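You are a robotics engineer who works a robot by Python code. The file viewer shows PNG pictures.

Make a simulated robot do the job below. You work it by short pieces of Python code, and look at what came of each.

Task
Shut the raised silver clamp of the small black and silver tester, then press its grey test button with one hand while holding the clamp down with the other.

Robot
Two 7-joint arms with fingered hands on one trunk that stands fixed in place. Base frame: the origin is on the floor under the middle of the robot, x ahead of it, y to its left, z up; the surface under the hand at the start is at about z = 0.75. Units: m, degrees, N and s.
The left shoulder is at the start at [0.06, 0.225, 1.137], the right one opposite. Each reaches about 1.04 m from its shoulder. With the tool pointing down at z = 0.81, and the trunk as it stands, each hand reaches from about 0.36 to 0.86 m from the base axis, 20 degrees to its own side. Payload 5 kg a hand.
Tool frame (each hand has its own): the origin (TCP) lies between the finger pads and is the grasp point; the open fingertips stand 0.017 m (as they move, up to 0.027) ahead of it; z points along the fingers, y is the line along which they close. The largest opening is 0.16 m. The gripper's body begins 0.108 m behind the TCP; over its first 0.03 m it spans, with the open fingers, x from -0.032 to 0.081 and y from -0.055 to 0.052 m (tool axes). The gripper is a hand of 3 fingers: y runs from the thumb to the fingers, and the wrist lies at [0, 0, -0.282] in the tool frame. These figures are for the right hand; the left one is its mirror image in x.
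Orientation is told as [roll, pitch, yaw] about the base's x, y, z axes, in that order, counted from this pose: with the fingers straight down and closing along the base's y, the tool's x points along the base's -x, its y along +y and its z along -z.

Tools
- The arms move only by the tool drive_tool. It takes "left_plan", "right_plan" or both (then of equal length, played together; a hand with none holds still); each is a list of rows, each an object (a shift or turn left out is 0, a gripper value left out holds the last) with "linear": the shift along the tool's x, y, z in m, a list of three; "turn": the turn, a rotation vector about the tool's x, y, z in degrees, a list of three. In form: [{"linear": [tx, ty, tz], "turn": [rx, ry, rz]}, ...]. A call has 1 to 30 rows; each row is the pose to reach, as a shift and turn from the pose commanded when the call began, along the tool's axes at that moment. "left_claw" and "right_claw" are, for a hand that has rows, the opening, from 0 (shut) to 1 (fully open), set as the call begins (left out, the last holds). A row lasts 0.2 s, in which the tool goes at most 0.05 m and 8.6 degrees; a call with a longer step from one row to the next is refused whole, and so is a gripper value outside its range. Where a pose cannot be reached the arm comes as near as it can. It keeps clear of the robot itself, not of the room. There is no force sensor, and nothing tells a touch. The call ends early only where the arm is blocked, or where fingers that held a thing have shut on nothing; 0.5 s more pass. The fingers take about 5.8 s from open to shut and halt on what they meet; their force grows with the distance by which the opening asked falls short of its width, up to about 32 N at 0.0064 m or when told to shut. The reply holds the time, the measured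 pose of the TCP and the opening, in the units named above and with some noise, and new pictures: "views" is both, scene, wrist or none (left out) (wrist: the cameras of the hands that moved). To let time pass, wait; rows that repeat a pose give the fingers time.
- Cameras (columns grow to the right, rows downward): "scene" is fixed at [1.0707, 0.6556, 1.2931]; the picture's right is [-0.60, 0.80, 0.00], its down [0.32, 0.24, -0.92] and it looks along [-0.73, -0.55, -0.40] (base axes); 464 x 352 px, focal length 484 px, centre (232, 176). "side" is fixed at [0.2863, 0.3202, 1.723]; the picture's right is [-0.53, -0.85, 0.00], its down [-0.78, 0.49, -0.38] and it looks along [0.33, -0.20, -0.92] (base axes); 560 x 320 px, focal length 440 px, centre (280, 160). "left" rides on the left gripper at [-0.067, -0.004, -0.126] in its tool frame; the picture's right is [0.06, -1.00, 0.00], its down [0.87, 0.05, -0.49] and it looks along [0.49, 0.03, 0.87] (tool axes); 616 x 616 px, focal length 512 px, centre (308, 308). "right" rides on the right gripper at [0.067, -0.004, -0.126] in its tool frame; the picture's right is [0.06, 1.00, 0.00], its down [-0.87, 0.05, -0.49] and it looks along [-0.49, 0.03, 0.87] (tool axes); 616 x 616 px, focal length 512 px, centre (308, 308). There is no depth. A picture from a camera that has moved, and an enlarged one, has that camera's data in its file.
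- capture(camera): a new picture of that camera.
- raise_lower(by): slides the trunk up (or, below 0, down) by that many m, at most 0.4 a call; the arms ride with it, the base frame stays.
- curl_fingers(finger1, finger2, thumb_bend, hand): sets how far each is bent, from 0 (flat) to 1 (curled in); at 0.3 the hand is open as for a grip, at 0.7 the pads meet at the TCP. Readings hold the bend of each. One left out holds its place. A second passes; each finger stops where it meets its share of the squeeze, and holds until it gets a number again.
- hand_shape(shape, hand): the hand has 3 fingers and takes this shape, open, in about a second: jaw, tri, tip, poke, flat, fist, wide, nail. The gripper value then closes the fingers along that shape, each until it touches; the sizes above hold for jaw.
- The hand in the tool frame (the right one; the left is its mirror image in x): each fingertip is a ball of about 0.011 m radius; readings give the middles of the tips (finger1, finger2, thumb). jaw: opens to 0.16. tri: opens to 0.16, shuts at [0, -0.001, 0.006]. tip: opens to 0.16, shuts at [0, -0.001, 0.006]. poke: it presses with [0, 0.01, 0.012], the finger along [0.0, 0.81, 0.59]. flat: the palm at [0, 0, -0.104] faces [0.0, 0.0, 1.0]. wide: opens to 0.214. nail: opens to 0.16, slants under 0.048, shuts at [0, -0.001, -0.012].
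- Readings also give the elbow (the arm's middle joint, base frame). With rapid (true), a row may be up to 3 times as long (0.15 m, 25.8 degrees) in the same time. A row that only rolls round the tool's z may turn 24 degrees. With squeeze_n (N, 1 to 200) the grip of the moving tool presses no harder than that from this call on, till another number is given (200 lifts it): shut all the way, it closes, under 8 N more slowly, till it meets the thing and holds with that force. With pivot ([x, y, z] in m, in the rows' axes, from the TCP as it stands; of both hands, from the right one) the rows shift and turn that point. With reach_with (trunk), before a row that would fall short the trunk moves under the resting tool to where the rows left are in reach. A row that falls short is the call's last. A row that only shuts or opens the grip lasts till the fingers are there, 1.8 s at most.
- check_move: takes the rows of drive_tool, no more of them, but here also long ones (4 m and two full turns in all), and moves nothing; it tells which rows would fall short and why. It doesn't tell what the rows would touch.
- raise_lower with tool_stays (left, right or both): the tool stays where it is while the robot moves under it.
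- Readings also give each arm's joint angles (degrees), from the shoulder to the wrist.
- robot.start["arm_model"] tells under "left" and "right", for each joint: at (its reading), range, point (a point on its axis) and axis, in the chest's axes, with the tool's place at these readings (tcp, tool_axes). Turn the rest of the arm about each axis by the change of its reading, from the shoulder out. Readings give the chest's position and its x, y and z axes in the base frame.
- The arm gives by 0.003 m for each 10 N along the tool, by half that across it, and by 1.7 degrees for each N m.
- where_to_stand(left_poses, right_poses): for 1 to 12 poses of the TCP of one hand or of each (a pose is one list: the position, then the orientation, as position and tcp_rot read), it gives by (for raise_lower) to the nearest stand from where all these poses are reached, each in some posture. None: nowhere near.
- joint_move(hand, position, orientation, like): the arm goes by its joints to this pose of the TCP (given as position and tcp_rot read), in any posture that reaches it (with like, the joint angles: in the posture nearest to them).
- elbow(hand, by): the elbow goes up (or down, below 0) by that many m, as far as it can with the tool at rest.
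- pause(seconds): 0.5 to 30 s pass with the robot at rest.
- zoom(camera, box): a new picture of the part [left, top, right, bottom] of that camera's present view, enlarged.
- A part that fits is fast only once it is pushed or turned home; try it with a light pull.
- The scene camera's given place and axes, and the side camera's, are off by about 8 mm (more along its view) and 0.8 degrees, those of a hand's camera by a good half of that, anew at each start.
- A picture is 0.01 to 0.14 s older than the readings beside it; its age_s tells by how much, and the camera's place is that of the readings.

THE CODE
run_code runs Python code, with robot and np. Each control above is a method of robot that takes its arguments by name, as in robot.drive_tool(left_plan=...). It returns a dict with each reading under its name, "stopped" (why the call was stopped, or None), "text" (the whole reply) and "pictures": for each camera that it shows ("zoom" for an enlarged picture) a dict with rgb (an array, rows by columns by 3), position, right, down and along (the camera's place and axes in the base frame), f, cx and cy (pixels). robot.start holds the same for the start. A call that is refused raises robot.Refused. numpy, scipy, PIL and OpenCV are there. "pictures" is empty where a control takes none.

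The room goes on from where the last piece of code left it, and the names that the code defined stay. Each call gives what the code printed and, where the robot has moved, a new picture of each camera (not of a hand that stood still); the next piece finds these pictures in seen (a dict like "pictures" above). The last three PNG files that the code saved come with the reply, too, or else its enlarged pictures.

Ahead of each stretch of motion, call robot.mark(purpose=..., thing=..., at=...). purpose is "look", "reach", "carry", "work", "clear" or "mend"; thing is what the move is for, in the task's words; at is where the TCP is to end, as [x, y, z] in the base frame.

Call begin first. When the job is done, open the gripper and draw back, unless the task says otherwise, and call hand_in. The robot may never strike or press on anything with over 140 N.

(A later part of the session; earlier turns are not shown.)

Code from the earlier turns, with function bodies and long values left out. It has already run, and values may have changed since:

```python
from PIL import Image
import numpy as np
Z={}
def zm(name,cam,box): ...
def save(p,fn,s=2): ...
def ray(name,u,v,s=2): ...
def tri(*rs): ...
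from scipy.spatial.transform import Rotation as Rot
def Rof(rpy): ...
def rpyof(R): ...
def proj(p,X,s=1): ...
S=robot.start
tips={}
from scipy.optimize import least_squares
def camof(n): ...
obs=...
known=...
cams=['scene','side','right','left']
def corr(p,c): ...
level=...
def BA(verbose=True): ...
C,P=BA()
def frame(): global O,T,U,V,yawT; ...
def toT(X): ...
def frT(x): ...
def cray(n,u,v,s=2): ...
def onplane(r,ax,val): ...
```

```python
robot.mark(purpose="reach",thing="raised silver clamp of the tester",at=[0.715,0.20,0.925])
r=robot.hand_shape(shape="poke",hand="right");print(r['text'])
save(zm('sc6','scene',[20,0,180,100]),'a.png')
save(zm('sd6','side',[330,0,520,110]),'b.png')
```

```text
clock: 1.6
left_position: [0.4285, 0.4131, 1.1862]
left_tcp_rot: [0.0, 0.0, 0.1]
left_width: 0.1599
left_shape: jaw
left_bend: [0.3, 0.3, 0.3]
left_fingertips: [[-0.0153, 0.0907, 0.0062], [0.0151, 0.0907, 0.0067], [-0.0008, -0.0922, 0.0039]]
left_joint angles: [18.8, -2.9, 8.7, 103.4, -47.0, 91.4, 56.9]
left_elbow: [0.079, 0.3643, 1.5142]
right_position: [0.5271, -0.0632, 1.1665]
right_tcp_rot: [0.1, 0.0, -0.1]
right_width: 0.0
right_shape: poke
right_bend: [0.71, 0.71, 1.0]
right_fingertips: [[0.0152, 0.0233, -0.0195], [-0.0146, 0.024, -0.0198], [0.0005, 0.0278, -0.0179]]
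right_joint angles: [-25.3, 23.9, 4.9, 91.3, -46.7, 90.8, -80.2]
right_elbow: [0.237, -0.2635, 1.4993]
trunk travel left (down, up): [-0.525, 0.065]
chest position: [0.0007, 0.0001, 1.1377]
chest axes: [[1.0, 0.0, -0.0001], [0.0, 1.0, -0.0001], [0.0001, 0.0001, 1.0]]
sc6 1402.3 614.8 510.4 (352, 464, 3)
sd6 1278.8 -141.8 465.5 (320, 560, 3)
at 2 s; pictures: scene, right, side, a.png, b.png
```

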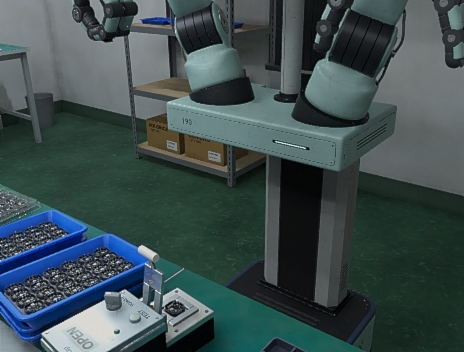

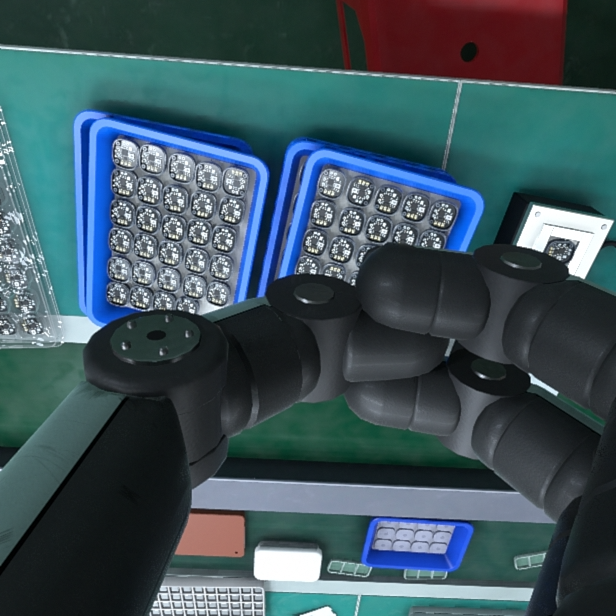

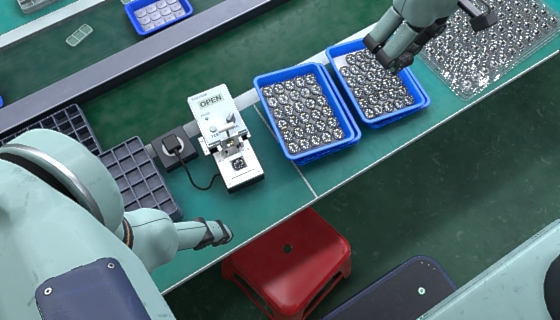

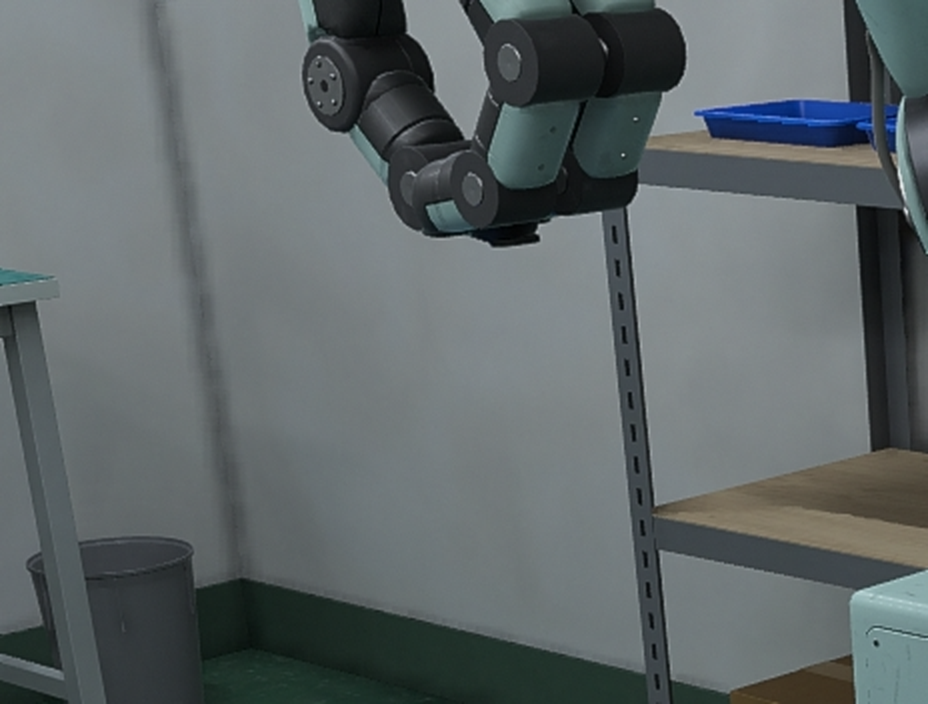

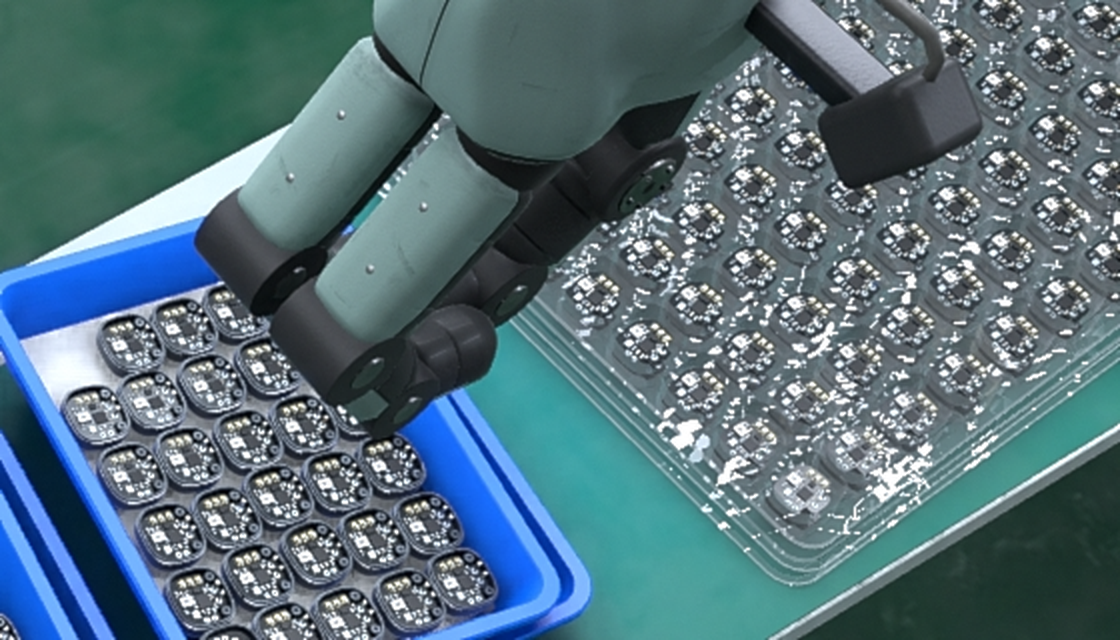

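```python
r=robot.capture(camera="right");print(r['text']); print(r.keys())
save(zm('sc6','scene',[55,0,145,60]),'a.png')
```

```text
taken
dict_keys(['stopped', 'text', 'taken', 'pictures'])
sc6 2493.0 912.5 907.4 (352, 464, 3)
at 2 s; pictures: a.png
```

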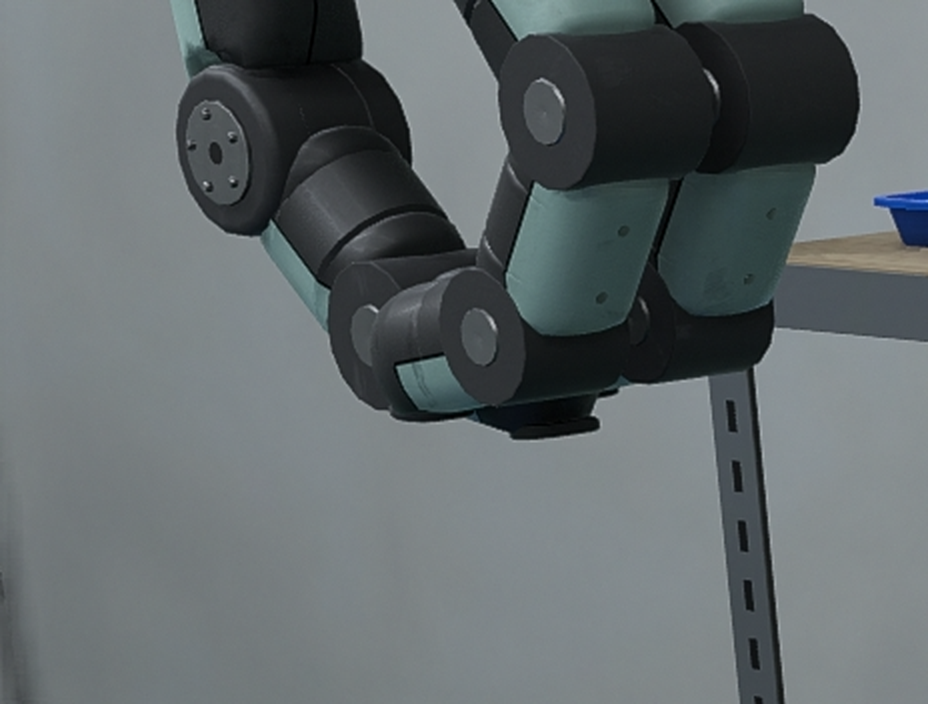

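```python
import cv2
p=robot.capture(camera="right")['pictures']['right']
im=np.asarray(p['rgb']).astype(np.uint8).copy()
print(np.abs(im.astype(float)-seen['right']['rgb']).mean() if 'right' in seen else None)
Pr=np.array([0.5271,-0.0632,1.1665]);Rr=Rof([0.1,0,-0.1])
for t,col in [([0.0152,0.0233,-0.0195],(255,0,0)),([-0.0146,0.024,-0.0198],(255,0,0)),([0.0005,0.0278,-0.0179],(255,255,0)),([0,0.001,0.0055],(0,255,0))]:
    X=Pr+Rr@np.array(t);q=proj(p,X);cv2.circle(im,(int(q[0]),int(q[1])),4,col,-1)
    print(t,q,proj(corr(Z['sc6'],C['scene']),X,2))
Image.fromarray(im).resize((1232,1232)).save('a.png')
print(robot.check_move(right_plan=[{"linear":[0,0,0.01]}]))
```

```text
7.341579348681622
[0.0152, 0.0233, -0.0195] [409.2905 278.6764] [584.9984 329.3047]
[-0.0146, 0.024, -0.0198] [393.7625 381.8846] [443.7998 347.5499]
[0.0005, 0.0278, -0.0179] [416.611  329.6871] [533.931  350.8003]
[0, 0.001, 0.0055] [309.1083 283.055 ] [444.8807 483.3627]
{'stopped': None, 'text': 'every row is in reach\nright fingertips at the last pose, as now bent (base frame): [[0.513, -0.039, 1.176], [0.543, -0.039, 1.176], [0.528, -0.035, 1.174]]', 'every row is in reach': '', 'right fingertips at the last pose, as now bent (base frame)': [[0.513, -0.039, 1.176], [0.543, -0.039, 1.176], [0.528, -0.035, 1.174]], 'pictures': {}}
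at 2 s; pictures: scene, side, a.png
```

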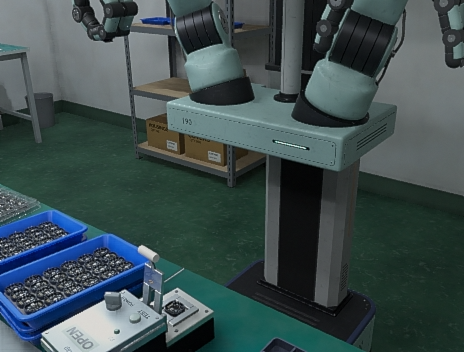

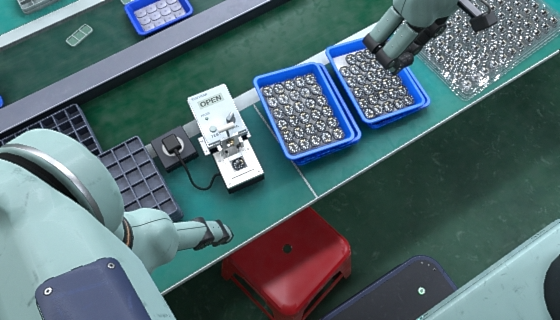

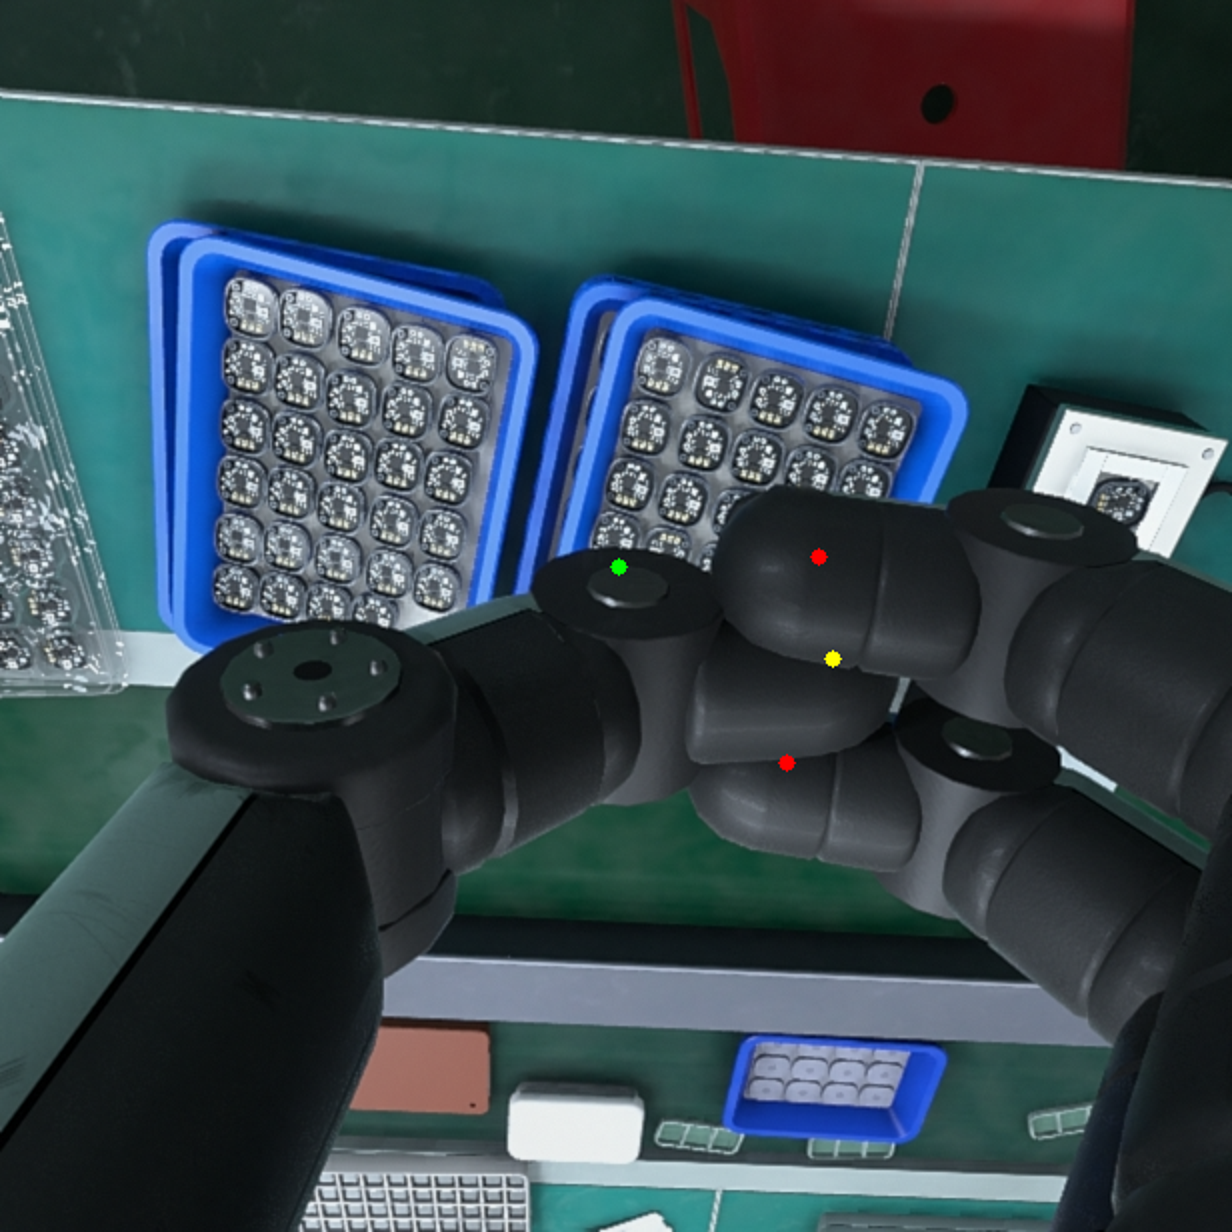

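```python
r=robot.curl_fingers(thumb_bend=0.0,hand="right");print(r['text']);last=r
save(zm('sc6','scene',[45,0,155,70]),'a.png')
```

```text
clock: 2.9
left_position: [0.4285, 0.4131, 1.1862]
left_tcp_rot: [0.0, 0.0, 0.1]
left_width: 0.1599
left_shape: jaw
left_bend: [0.3, 0.3, 0.3]
left_fingertips: [[-0.0153, 0.0907, 0.0062], [0.0151, 0.0907, 0.0067], [-0.0008, -0.0922, 0.0039]]
left_joint angles: [18.8, -2.9, 8.7, 103.4, -47.0, 91.4, 56.9]
left_elbow: [0.079, 0.3643, 1.5142]
right_position: [0.5272, -0.0632, 1.1664]
right_tcp_rot: [0.0, 0.0, -0.1]
right_width: 0.0009
right_shape: fingers
right_bend: [0.73, 0.73, 0.97]
right_fingertips: [[0.015, 0.0199, -0.0236], [-0.0151, 0.0196, -0.024], [-0.0001, 0.0241, -0.0223]]
right_joint angles: [-25.3, 23.9, 4.9, 91.3, -46.7, 90.8, -80.2]
right_elbow: [0.237, -0.2635, 1.4993]
trunk travel left (down, up): [-0.525, 0.065]
chest position: [0.0007, 0.0001, 1.1377]
chest axes: [[1.0, 0.0, -0.0001], [0.0, 1.0, -0.0001], [0.0001, 0.0001, 1.0]]
sc6 2039.7 788.8 742.4 (352, 464, 3)
at 3 s; pictures: scene, side, a.png
```

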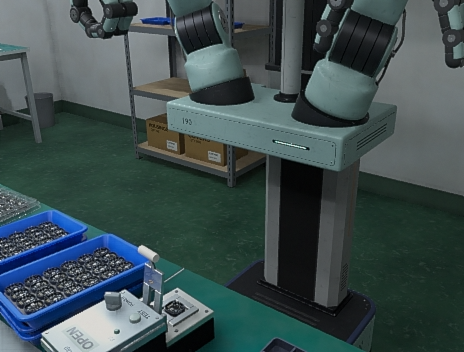

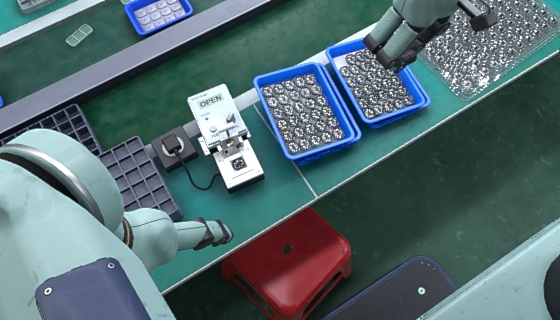

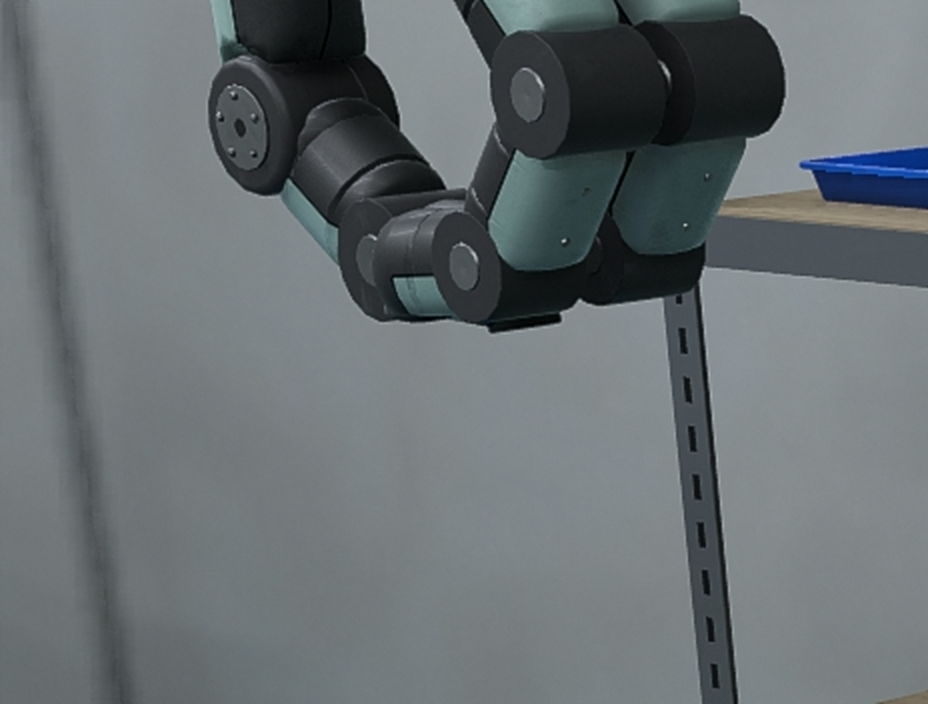

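```python
robot.mark(purpose="mend",thing="right hand's fingers, caught on the thumb",at=[0.527,-0.063,1.166])
r=robot.hand_shape(shape="flat",hand="right");print(r['text']);last=r
save(zm('sc6','scene',[45,0,155,80]),'a.png')
```

```text
clock: 3.8
left_position: [0.4285, 0.4131, 1.1862]
left_tcp_rot: [0.0, 0.0, 0.1]
left_width: 0.1599
left_shape: jaw
left_bend: [0.3, 0.3, 0.3]
left_fingertips: [[-0.0153, 0.0907, 0.0062], [0.0151, 0.0907, 0.0067], [-0.0008, -0.0922, 0.0039]]
left_joint angles: [18.8, -2.9, 8.7, 103.4, -47.0, 91.4, 56.9]
left_elbow: [0.079, 0.3643, 1.5142]
right_position: [0.5271, -0.0632, 1.1664]
right_tcp_rot: [0.0, 0.0, -0.1]
right_width: 0.1522
right_shape: flat
right_bend: [0.67, 0.67, 0.3]
right_fingertips: [[0.0149, 0.0107, 0.0133], [-0.0149, 0.0098, 0.0127], [0.0004, 0.0149, 0.0075]]
right_joint angles: [-25.3, 23.9, 4.9, 91.3, -46.7, 90.8, -80.2]
right_elbow: [0.237, -0.2635, 1.4993]
trunk travel left (down, up): [-0.525, 0.065]
chest position: [0.0007, 0.0001, 1.1377]
chest axes: [[1.0, 0.0, -0.0001], [0.0, 1.0, -0.0001], [0.0001, 0.0001, 1.0]]
sc6 2039.7 788.8 742.4 (352, 464, 3)
at 4 s; pictures: scene, right, side, a.png
```

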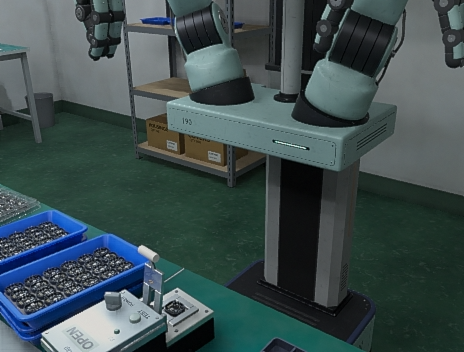

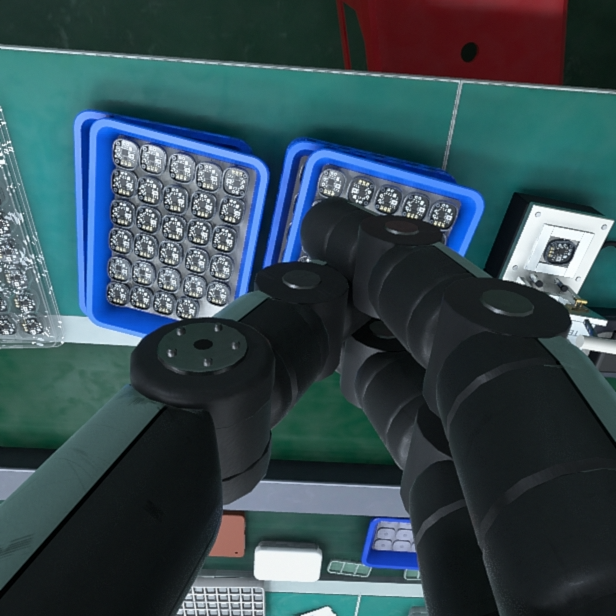

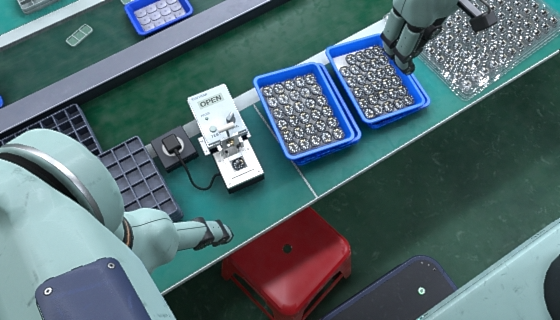

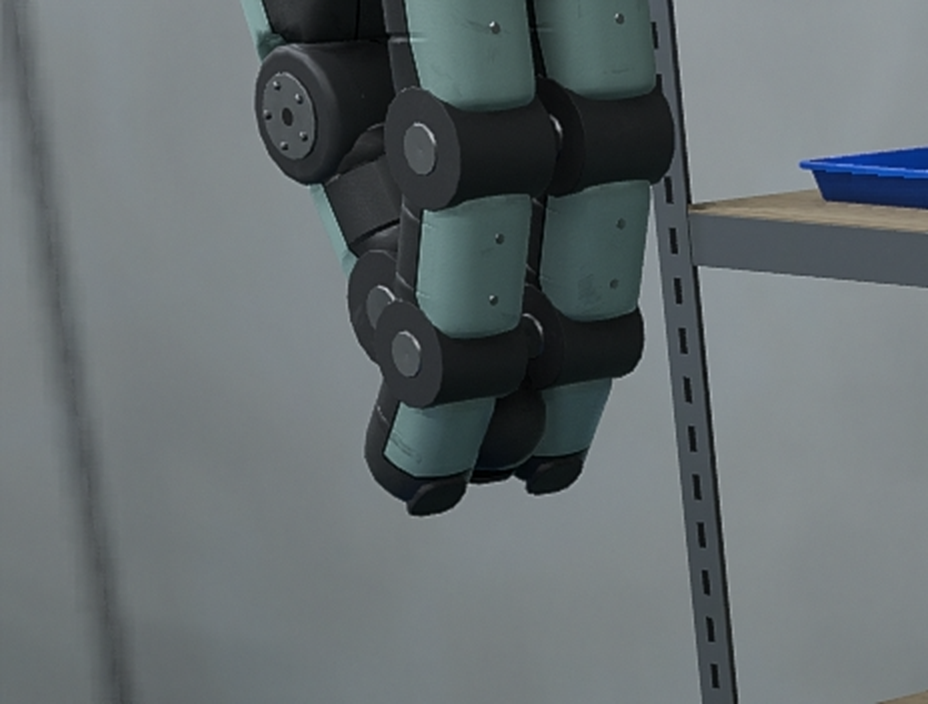

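```python
def show(r,hs=('left','right')):
    global last; last=r
    print('t',r['clock'],'stopped',r['stopped'])
    for h in hs:
        print(h,r[h+'_position'],r[h+'_tcp_rot'],r[h+'_shape'],r[h+'_width'],r[h+'_bend'],r[h+'_fingertips'],r[h+'_joint angles'],r[h+'_elbow'])
r=robot.hand_shape(shape="jaw",hand="right");show(r,['right'])
save(zm('sc6','scene',[45,0,155,80]),'a.png')
```

```text
t 4.7 stopped None
right [0.5271, -0.0632, 1.1665] [0.0, 0.0, -0.1] jaw 0.1599 [0.29, 0.29, 0.21] [[0.0145, 0.091, 0.0085], [-0.0143, 0.0909, 0.0077], [0.0004, -0.0946, 0.0055]] [-25.3, 23.9, 4.9, 91.3, -46.7, 90.8, -80.2] [0.237, -0.2635, 1.4993]
sc6 2039.7 788.8 742.4 (352, 464, 3)
at 5 s; pictures: scene, right, side, a.png
```

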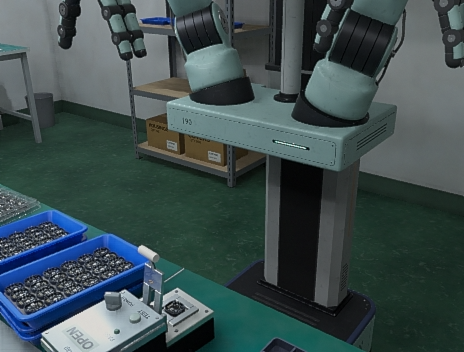

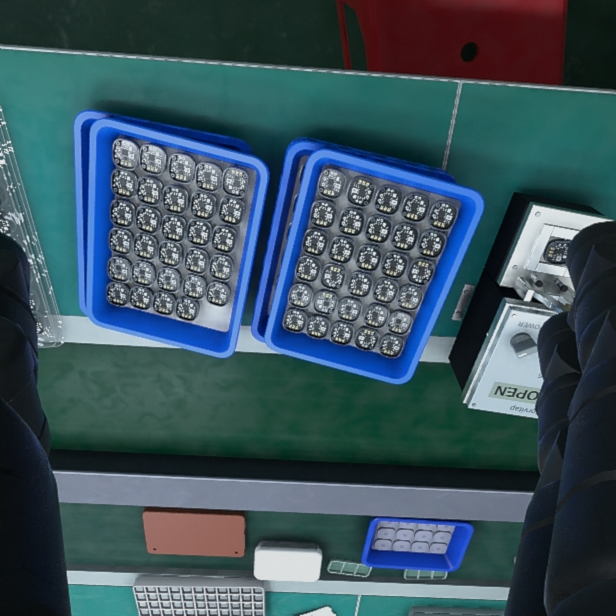

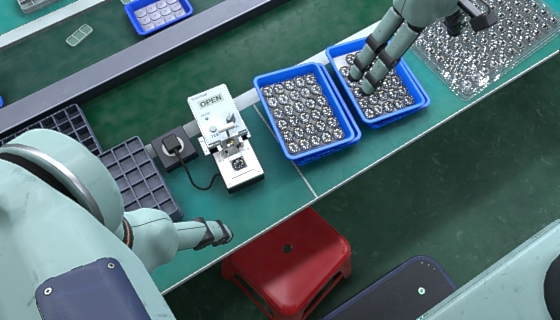

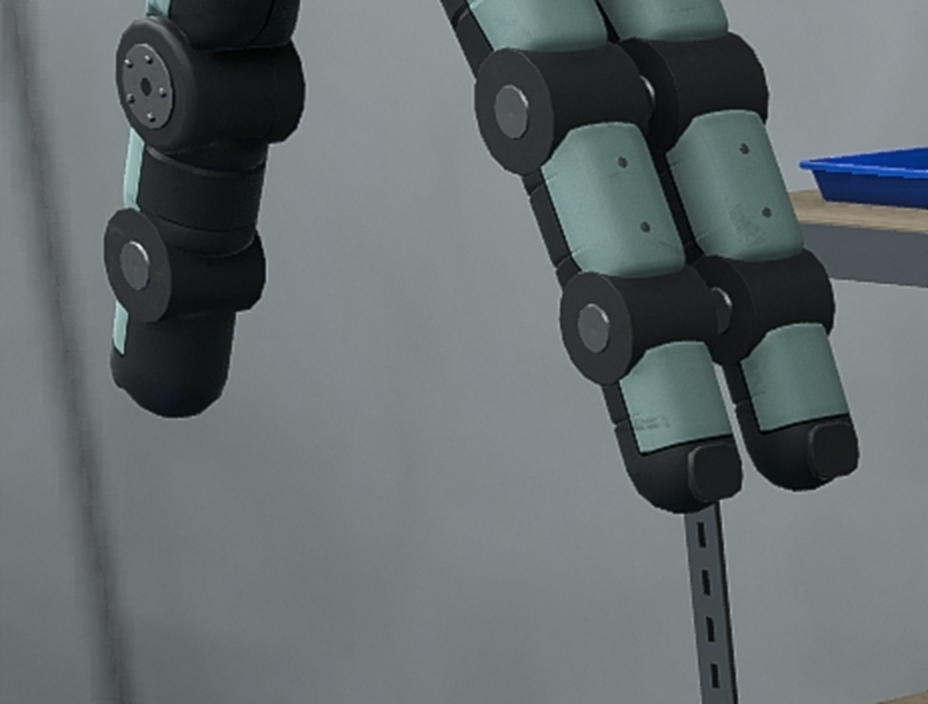

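```python
from scipy.spatial.transform import Slerp
cmd={h:(np.array(last[h+'_position']),Rof(last[h+'_tcp_rot'])) for h in('left','right')}
def rows(h,poses):
    p0,Rc=cmd[h]
    return [{"linear":(Rc.T@(p-p0)).tolist(),"turn":np.degrees(Rot.from_matrix(Rc.T@R).as_rotvec()).tolist()} for p,R in poses]
def go(views='none',**kw):
    a={};ps={}
    for k,v in kw.items():
        if k in('left','right'): a[k+'_plan']=rows(k,v);ps[k]=v[-1]
        else: a[k]=v
    r=robot.drive_tool(views=views,**a)
    for h in ps:
        cmd[h]=ps[h] if not r['stopped'] else (np.array(r[h+'_position']),Rof(r[h+'_tcp_rot']))
    show(r,list(ps))
    for h in ps: print(' err',np.array(r[h+'_position'])-ps[h][0],' tipsT',[toT(tipw(r,h,i)) for i in range(3)])
    return r
def tipw(r,h,i): return np.array(r[h+'_position'])+Rof(r[h+'_tcp_rot'])@np.array(r[h+'_fingertips'][i])
def ease(n): 
    t=np.arange(1,n+1)/n; return 0.5-0.5*np.cos(np.pi*t)
def bez(pts,s):
    pts=[np.array(p,float) for p in pts]
    while len(pts)>1: pts=[a*(1-s)+b*s for a,b in zip(pts,pts[1:])]
    return pts[0]
def path(h,via,p1,R1,n):
    p0,Rc=cmd[h];sl=Slerp([0,1],Rot.from_matrix([Rc,R1]))
    return [(bez([p0]+via+[p1],s),sl(min(1,s)).as_matrix()) for s in ease(n)]
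RR=Rof([20,-10,yawT]); print('tool z',RR[:,2])
tR=np.array([0.015,0.027,0.011])
H=np.array([0.045,0,0.823])
pre=frT([0.072,0,0.924])-RR@tR
hold=frT([-0.053,0,0.853])-RR@tR
RL=Rof([0,0,yawT]);tL=np.array([0,-0.052,0.014])
press=P['button']+[0,0,0.011]-RL@tL
print(pre,hold,press)
pl=path('right',[pre+[-0.01,-0.04,0.13]],pre,RR,22)
print(robot.check_move(right_plan=rows('right',pl+[(hold,RR)]))['text'])
print(robot.check_move(right_plan=rows('right',[(pre,RR),(hold,RR),(hold,RR),(hold,RR)]),left_plan=rows('left',[cmd['left'],cmd['left'],(press+[0,0,.08],RL),(press,RL)]))['text'])
sp=S['pictures']
x,e=tri(ray(corr(sp['right'],C['right']),480,198,1),ray(corr(sp['side'],C['side']),291,158,1));print('tray rim',toT(x),e)
x,e=tri(ray(corr(sp['right'],C['right']),407,380,1),ray(corr(sp['side'],C['side']),255,79,1));print('tray rim',toT(x),e)
for p,R in pl[10:]: print(toT(p+R@tR))
```

```text
tool z [ 0.205   0.3187 -0.9254]
[0.7309 0.1698 0.9277] [0.6069 0.1856 0.8567] [0.7443 0.2721 0.8778]
every row is in reach
right fingertips at the last pose, as now bent (base frame): [[0.6, 0.276, 0.877], [0.629, 0.272, 0.882], [0.603, 0.099, 0.82]]
every row is in reach
left fingertips at the last pose, as now bent (base frame): [[0.77, 0.36, 0.873], [0.74, 0.364, 0.873], [0.732, 0.18, 0.874]]
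right fingertips at the last pose, as now bent (base frame): [[0.6, 0.276, 0.877], [0.629, 0.272, 0.882], [0.603, 0.099, 0.82]]
tray rim [-0.0422 -0.1109  0.8271] [0.0004, 0.0004]
tray rim [ 0.1763 -0.1197  0.8323] [0.0017, 0.0017]
[ 0.0246 -0.0864  1.0448]
[ 0.0364 -0.0687  1.0282]
[ 0.0462 -0.0531  1.0118]
[ 0.0542 -0.0398  0.9958]
[ 0.0604 -0.0287  0.9807]
[ 0.0649 -0.0199  0.9668]
[ 0.068  -0.013   0.9544]
[ 0.0699 -0.0078  0.9439]
[ 0.0711 -0.0042  0.9353]
[ 0.0717 -0.0018  0.9291]
[ 0.0719 -0.0004  0.9253]
[0.072 0.    0.924]
at 5 s; pictures: scene, side
```

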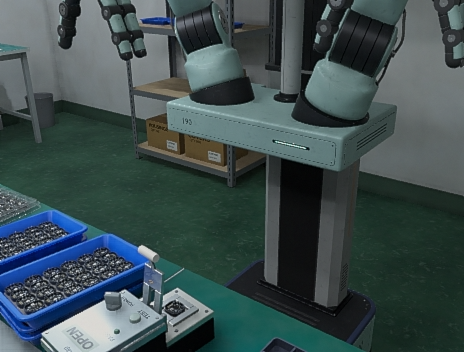

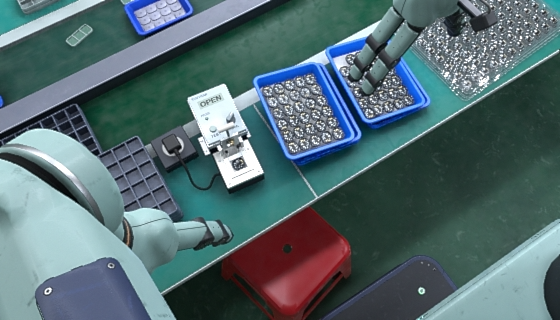

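```python
robot.mark(purpose="reach",thing="raised silver clamp of the tester",at=pre.tolist())
r=go(right=pl,right_claw=0.2)
save(zm('sc7','scene',[85,195,225,320]),'a.png')
save(zm('sd7','side',[180,85,320,200]),'b.png')
```

```text
t 9.6 stopped None
right [0.7315, 0.169, 0.9285] [20.1, -10.1, -7.3] jaw 0.0324 [0.62, 0.62, 0.62] [[0.015, 0.0254, 0.0055], [-0.0155, 0.0256, 0.0064], [0.0003, -0.0285, 0.005]] [-21.5, 66.0, 10.0, 62.3, -35.3, 50.6, -60.3] [0.4109, -0.1309, 1.3089]
 err [ 0.0006 -0.0008  0.0008]  tipsT [array([ 0.0719, -0.0041,  0.9294]), array([ 0.102 , -0.0036,  0.934 ]), array([ 0.0895, -0.0549,  0.9142])]
sc7 1361.7 448.8 -53.5 (352, 464, 3)
sd7 1223.2 363.5 208.7 (320, 560, 3)
at 10 s; pictures: scene, right, side, a.png, b.png
```

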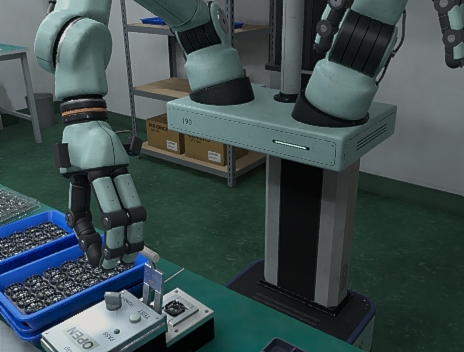

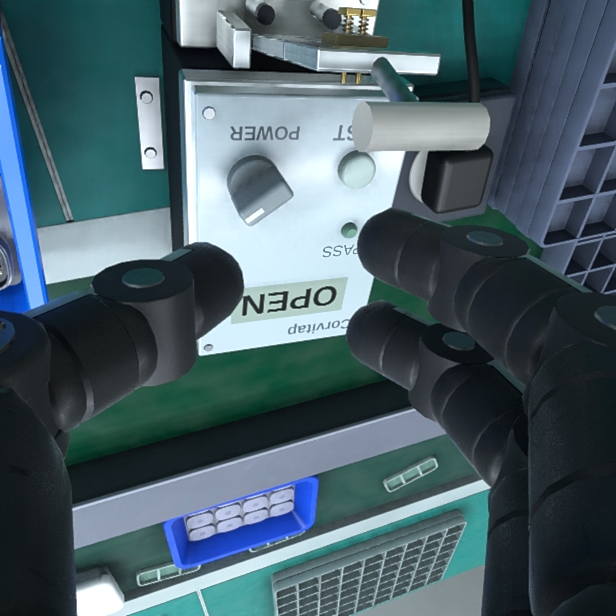

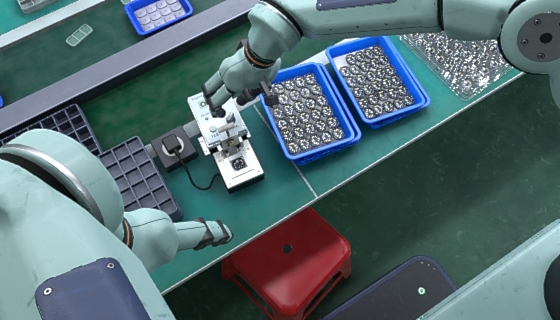

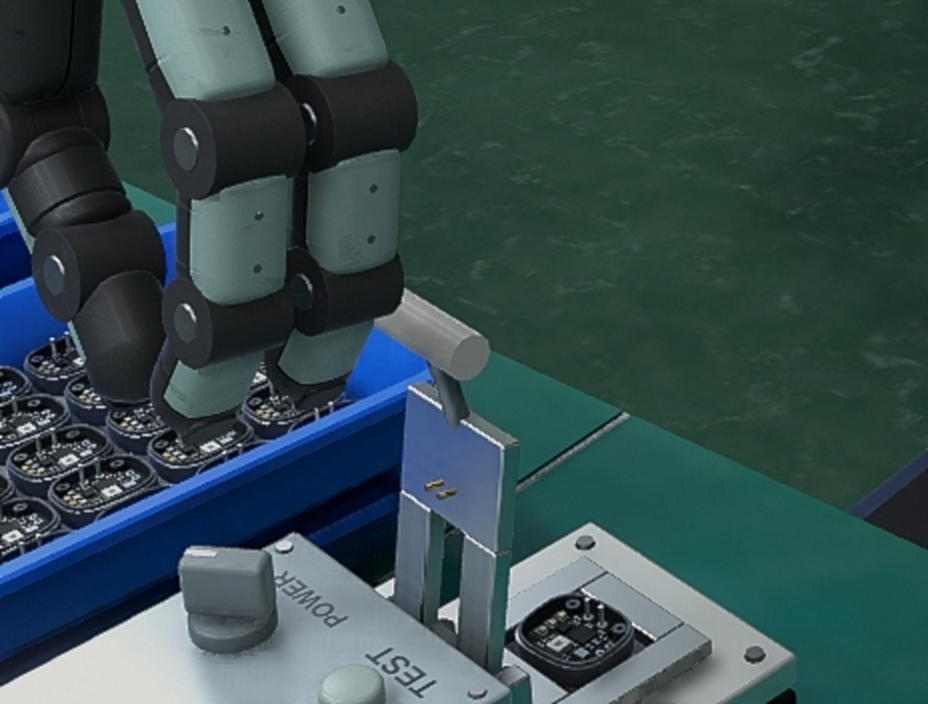

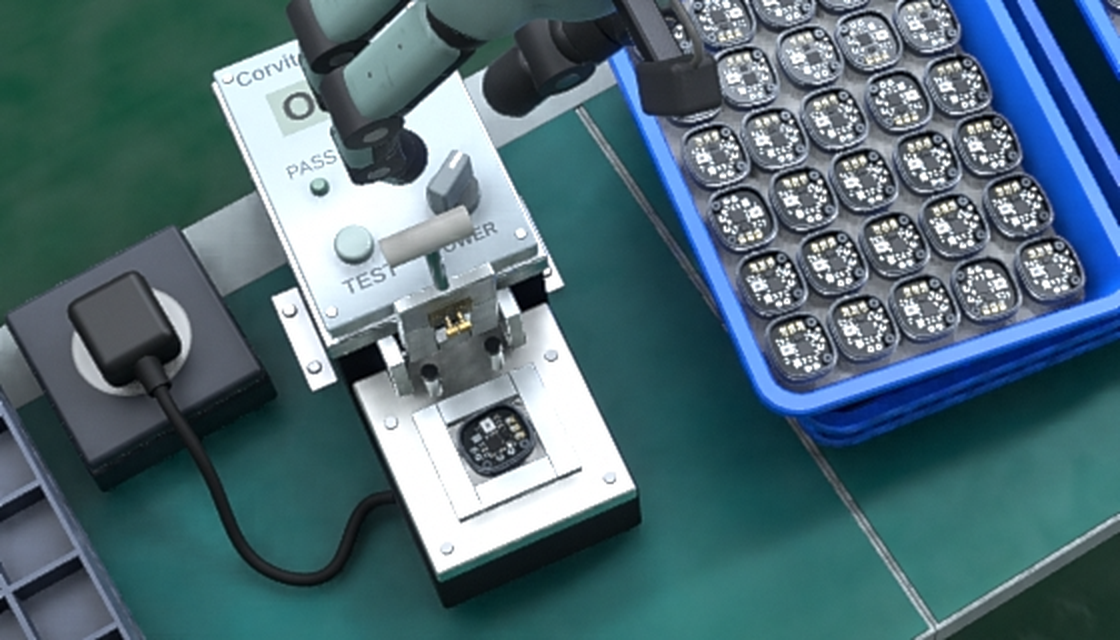

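```python
Z['r3']=seen['right']
for n,q in dict(sP=(208.5,113),sFR=(208.5,348),button=(358,169),knobmark=(254.5,214.5),hR=(363,127),postR=(266,15),postL=(332,19)).items():
    print(n,proj(corr(Z['r3'],C['right']),P[n]),q); obs[n].append(('r3',*q,1))
for i in range(3):
    X=tipw(last,'right',i);print(i,proj(corr(Z['r3'],C['right']),X),proj(corr(Z['sc7'],C['scene']),X,2),proj(corr(Z['sd7'],C['side']),X,2))
known+=[(tipw(last,'right',0),('r3',398,249,1)),(tipw(last,'right',1),('r3',383,337,1)),(tipw(last,'right',2),('r3',207,279,1)),
(tipw(last,'right',2),('sc7',125,363,2)),(tipw(last,'right',2),('sd7',511,88,2))]
Pold=dict(P);C,P=BA(False);frame()
for c in C: print(c,C[c][:3],np.degrees(C[c][3:]))
for n in ['button','hL','hR','postL','nLN','sT','brLn']: print(n,P[n],P[n]-Pold[n],toT(P[n]))
print([toT(tipw(last,'right',i)) for i in range(3)])
```

```text
sP [212.8719 121.6436] (208.5, 113)
sFR [210.4823 353.0756] (208.5, 348)
button [361.7839 178.8102] (358, 169)
knobmark [258.4804 223.3702] (254.5, 214.5)
hR [367.842  139.0681] (363, 127)
postR [268.9872  22.6271] (266, 15)
postL [335.7961  27.882 ] (332, 19)
0 [396.9365 252.5217] [310.6136 347.8329] [404.3142 157.2653]
1 [382.5961 339.7557] [200.6337 384.1283] [371.4607  87.6984]
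2 [209.8449 287.8189] [140.6183 350.9128] [514.3124  90.0791]
scene [-0.0049  0.0035  0.0072] [ 0.212  -0.8441  0.5027]
side [-0.0044 -0.0023 -0.0142] [-0.4355  0.1548  0.13  ]
right [ 0.0008 -0.     -0.0075] [ 0.2489 -0.0077 -0.3618]
left [ 0. -0.  0.] [0. 0. 0.]
button [0.7347 0.2194 0.8525] [-0.003  -0.0012 -0.0003] [0.0864 0.0219 0.8525]
hL [0.6894 0.2207 0.922 ] [-0.0024 -0.0007  0.0002] [0.0412 0.0176 0.922 ]
hR [0.6855 0.1872 0.9221] [-0.0021 -0.0006  0.0002] [ 0.0416 -0.0161  0.9221]
postL [0.6838 0.2178 0.8203] [-0.0027 -0.0013  0.0001] [0.0361 0.014  0.8203]
nLN [0.6209 0.2478 0.8012] [-0.0025 -0.0014  0.0004] [-0.0301  0.036   0.8012]
sT [0.7149 0.2414 0.8483] [-0.0028 -0.001   0.0001] [0.064  0.0413 0.8483]
brLn [0.6892 0.2319 0.8315] [-0.0027 -0.0011  0.0002] [0.0396 0.0287 0.8315]
[array([ 0.0741, -0.0027,  0.9294]), array([ 0.1043, -0.0023,  0.934 ]), array([ 0.0916, -0.0536,  0.9142])]
at 10 s; pictures: none, as the robot has not moved
```

```python
tR=np.array([0.015,0.0255,0.006])
def ball(th):
    a=np.radians(th); return H+0.099*np.array([-np.cos(a),0,np.sin(a)])+0.017*np.array([np.sin(a),0,np.cos(a)])
start=toT(cmd['right'][0]+RR@tR)
th0=97.;off=start-ball(th0);print(start,off)
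pl=[]
for s in ease(18):
    th=th0+(12-th0)*s
    b=ball(th)+off*max(0,1-(th0-th)/9)+[0,-0.001*s,0]
    pl.append((frT(b)-RR@tR,RR))
robot.mark(purpose="work",thing="shut the raised silver clamp",at=(frT(ball(7))-RR@tR).tolist())
r=go(right=pl)
save(zm('sc8','scene',[135,260,235,336]),'a.png')
save(zm('sd8','side',[180,85,320,200]),'b.png')
```

```text
[ 0.0735 -0.0017  0.9281] [-0.0004 -0.0017  0.0089]
t 13.3 stopped None
right [0.6113, 0.187, 0.8601] [20.1, -10.1, -7.3] jaw 0.0324 [0.62, 0.62, 0.62] [[0.015, 0.0254, 0.0055], [-0.0155, 0.0256, 0.0064], [0.0003, -0.0285, 0.005]] [-28.6, 60.5, 3.4, 90.5, -33.9, 24.7, -37.7] [0.3828, -0.1158, 1.3539]
 err [0.0012 0.0014 0.0003]  tipsT [array([-0.0474,  0.0003,  0.861 ]), array([-0.0172,  0.0007,  0.8656]), array([-0.0299, -0.0506,  0.8458])]
sc8 2239.6 449.7 -389.1 (352, 464, 3)
sd8 1223.2 363.5 208.7 (320, 560, 3)
at 13 s; pictures: scene, right, side, a.png, b.png
```

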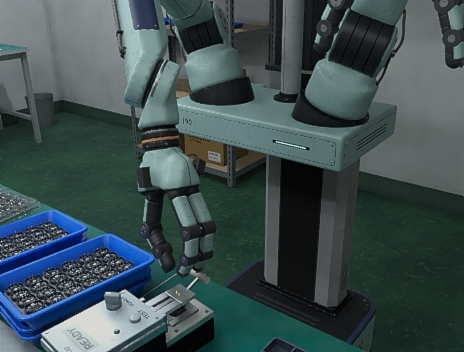

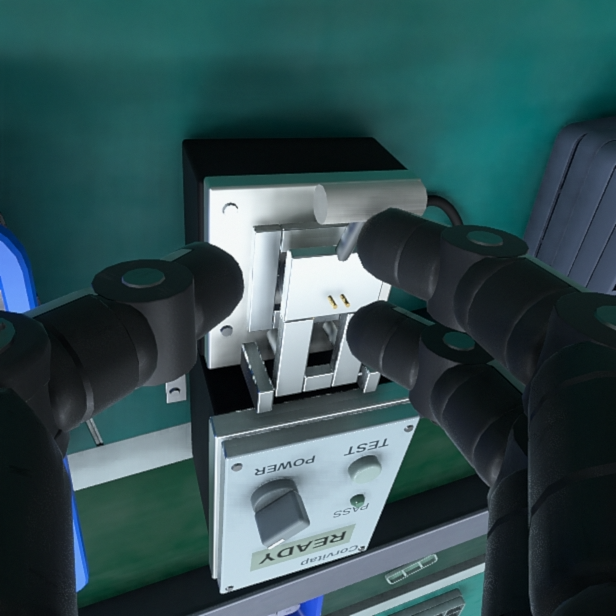

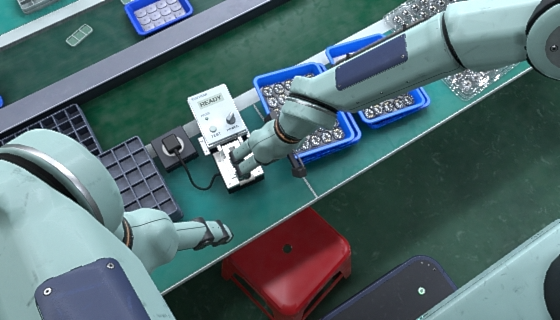

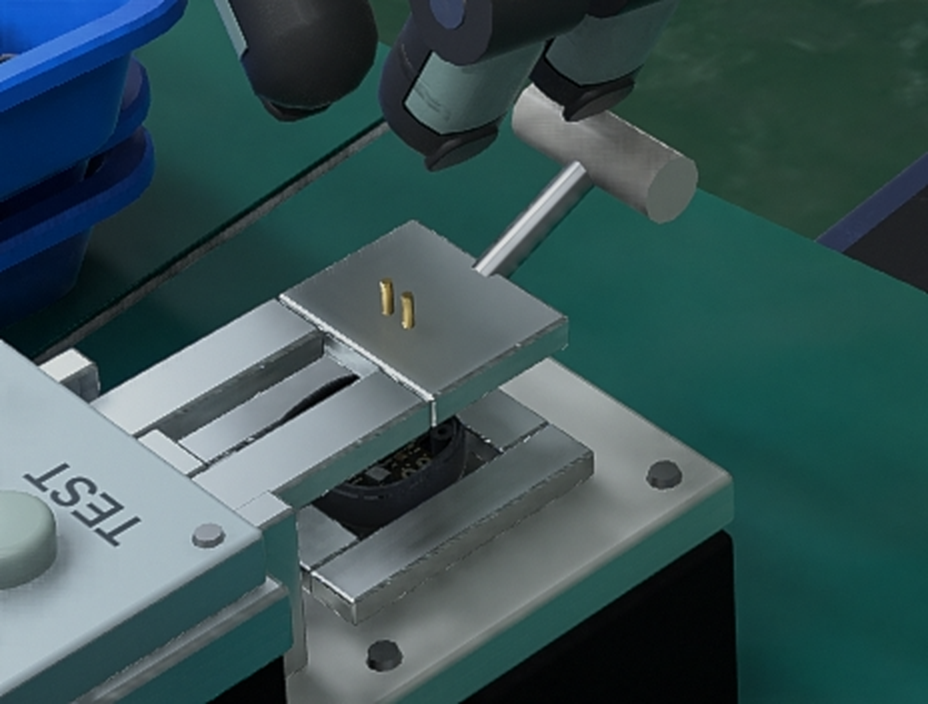

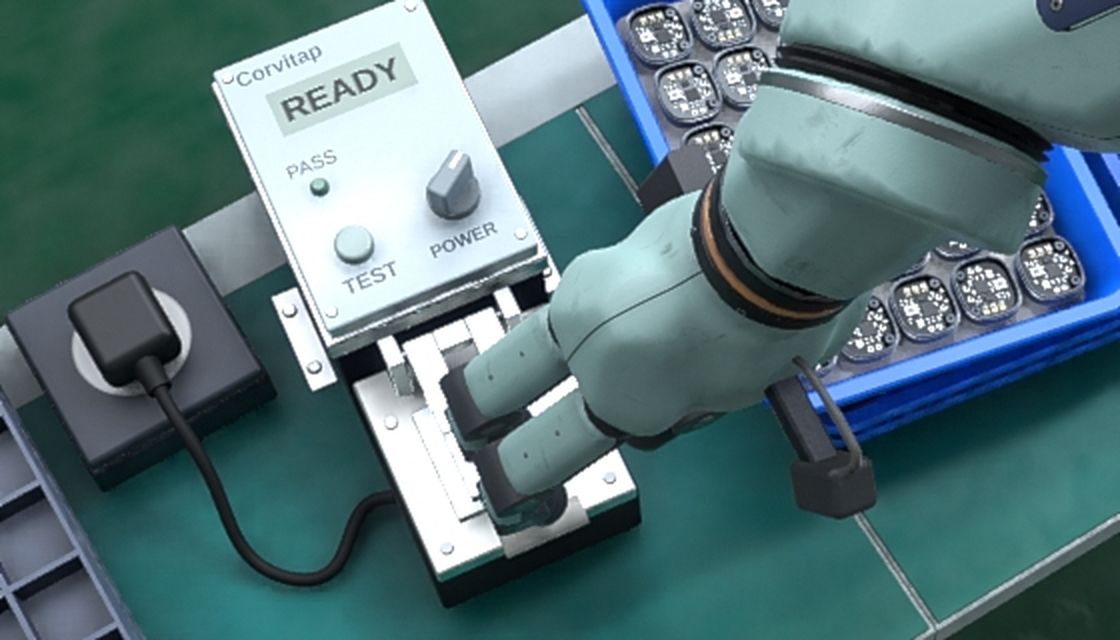

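```python
Z['r4']=seen['right']
for n in('sP','sT','button','nRN','nRF'): print(n,proj(corr(Z['r4'],C['right']),P[n]))
print('hL',onplane(cray('sc8',672,190),1,0.0173),'hR',onplane(cray('r4',320,204,1),1,-0.0163))
print('plate tip',onplane(cray('sc8',567,317),1,0.0198),'mid',onplane(cray('sc8',433,401),1,0.0198))
save(zm('r5','right',[290,150,470,330]),'a.png')
save(zm('sc9','scene',[160,250,237,308]),'b.png')
```

```text
sP [234.0202 465.6724]
sT [406.6659 427.7986]
button [363.7034 471.7836]
nRN [227.4401 208.5007]
nRF [224.2318 329.0944]
hL [-0.0509  0.0173  0.8371] hR [-0.0512 -0.0163  0.8395]
plate tip [-0.0245  0.0198  0.8269] mid [0.0044 0.0198 0.8263]
r5 1753.4 61.6 540.7 (616, 616, 3)
sc9 2913.9 433.9 -444.7 (352, 464, 3)
at 13 s; pictures: a.png, b.png
```

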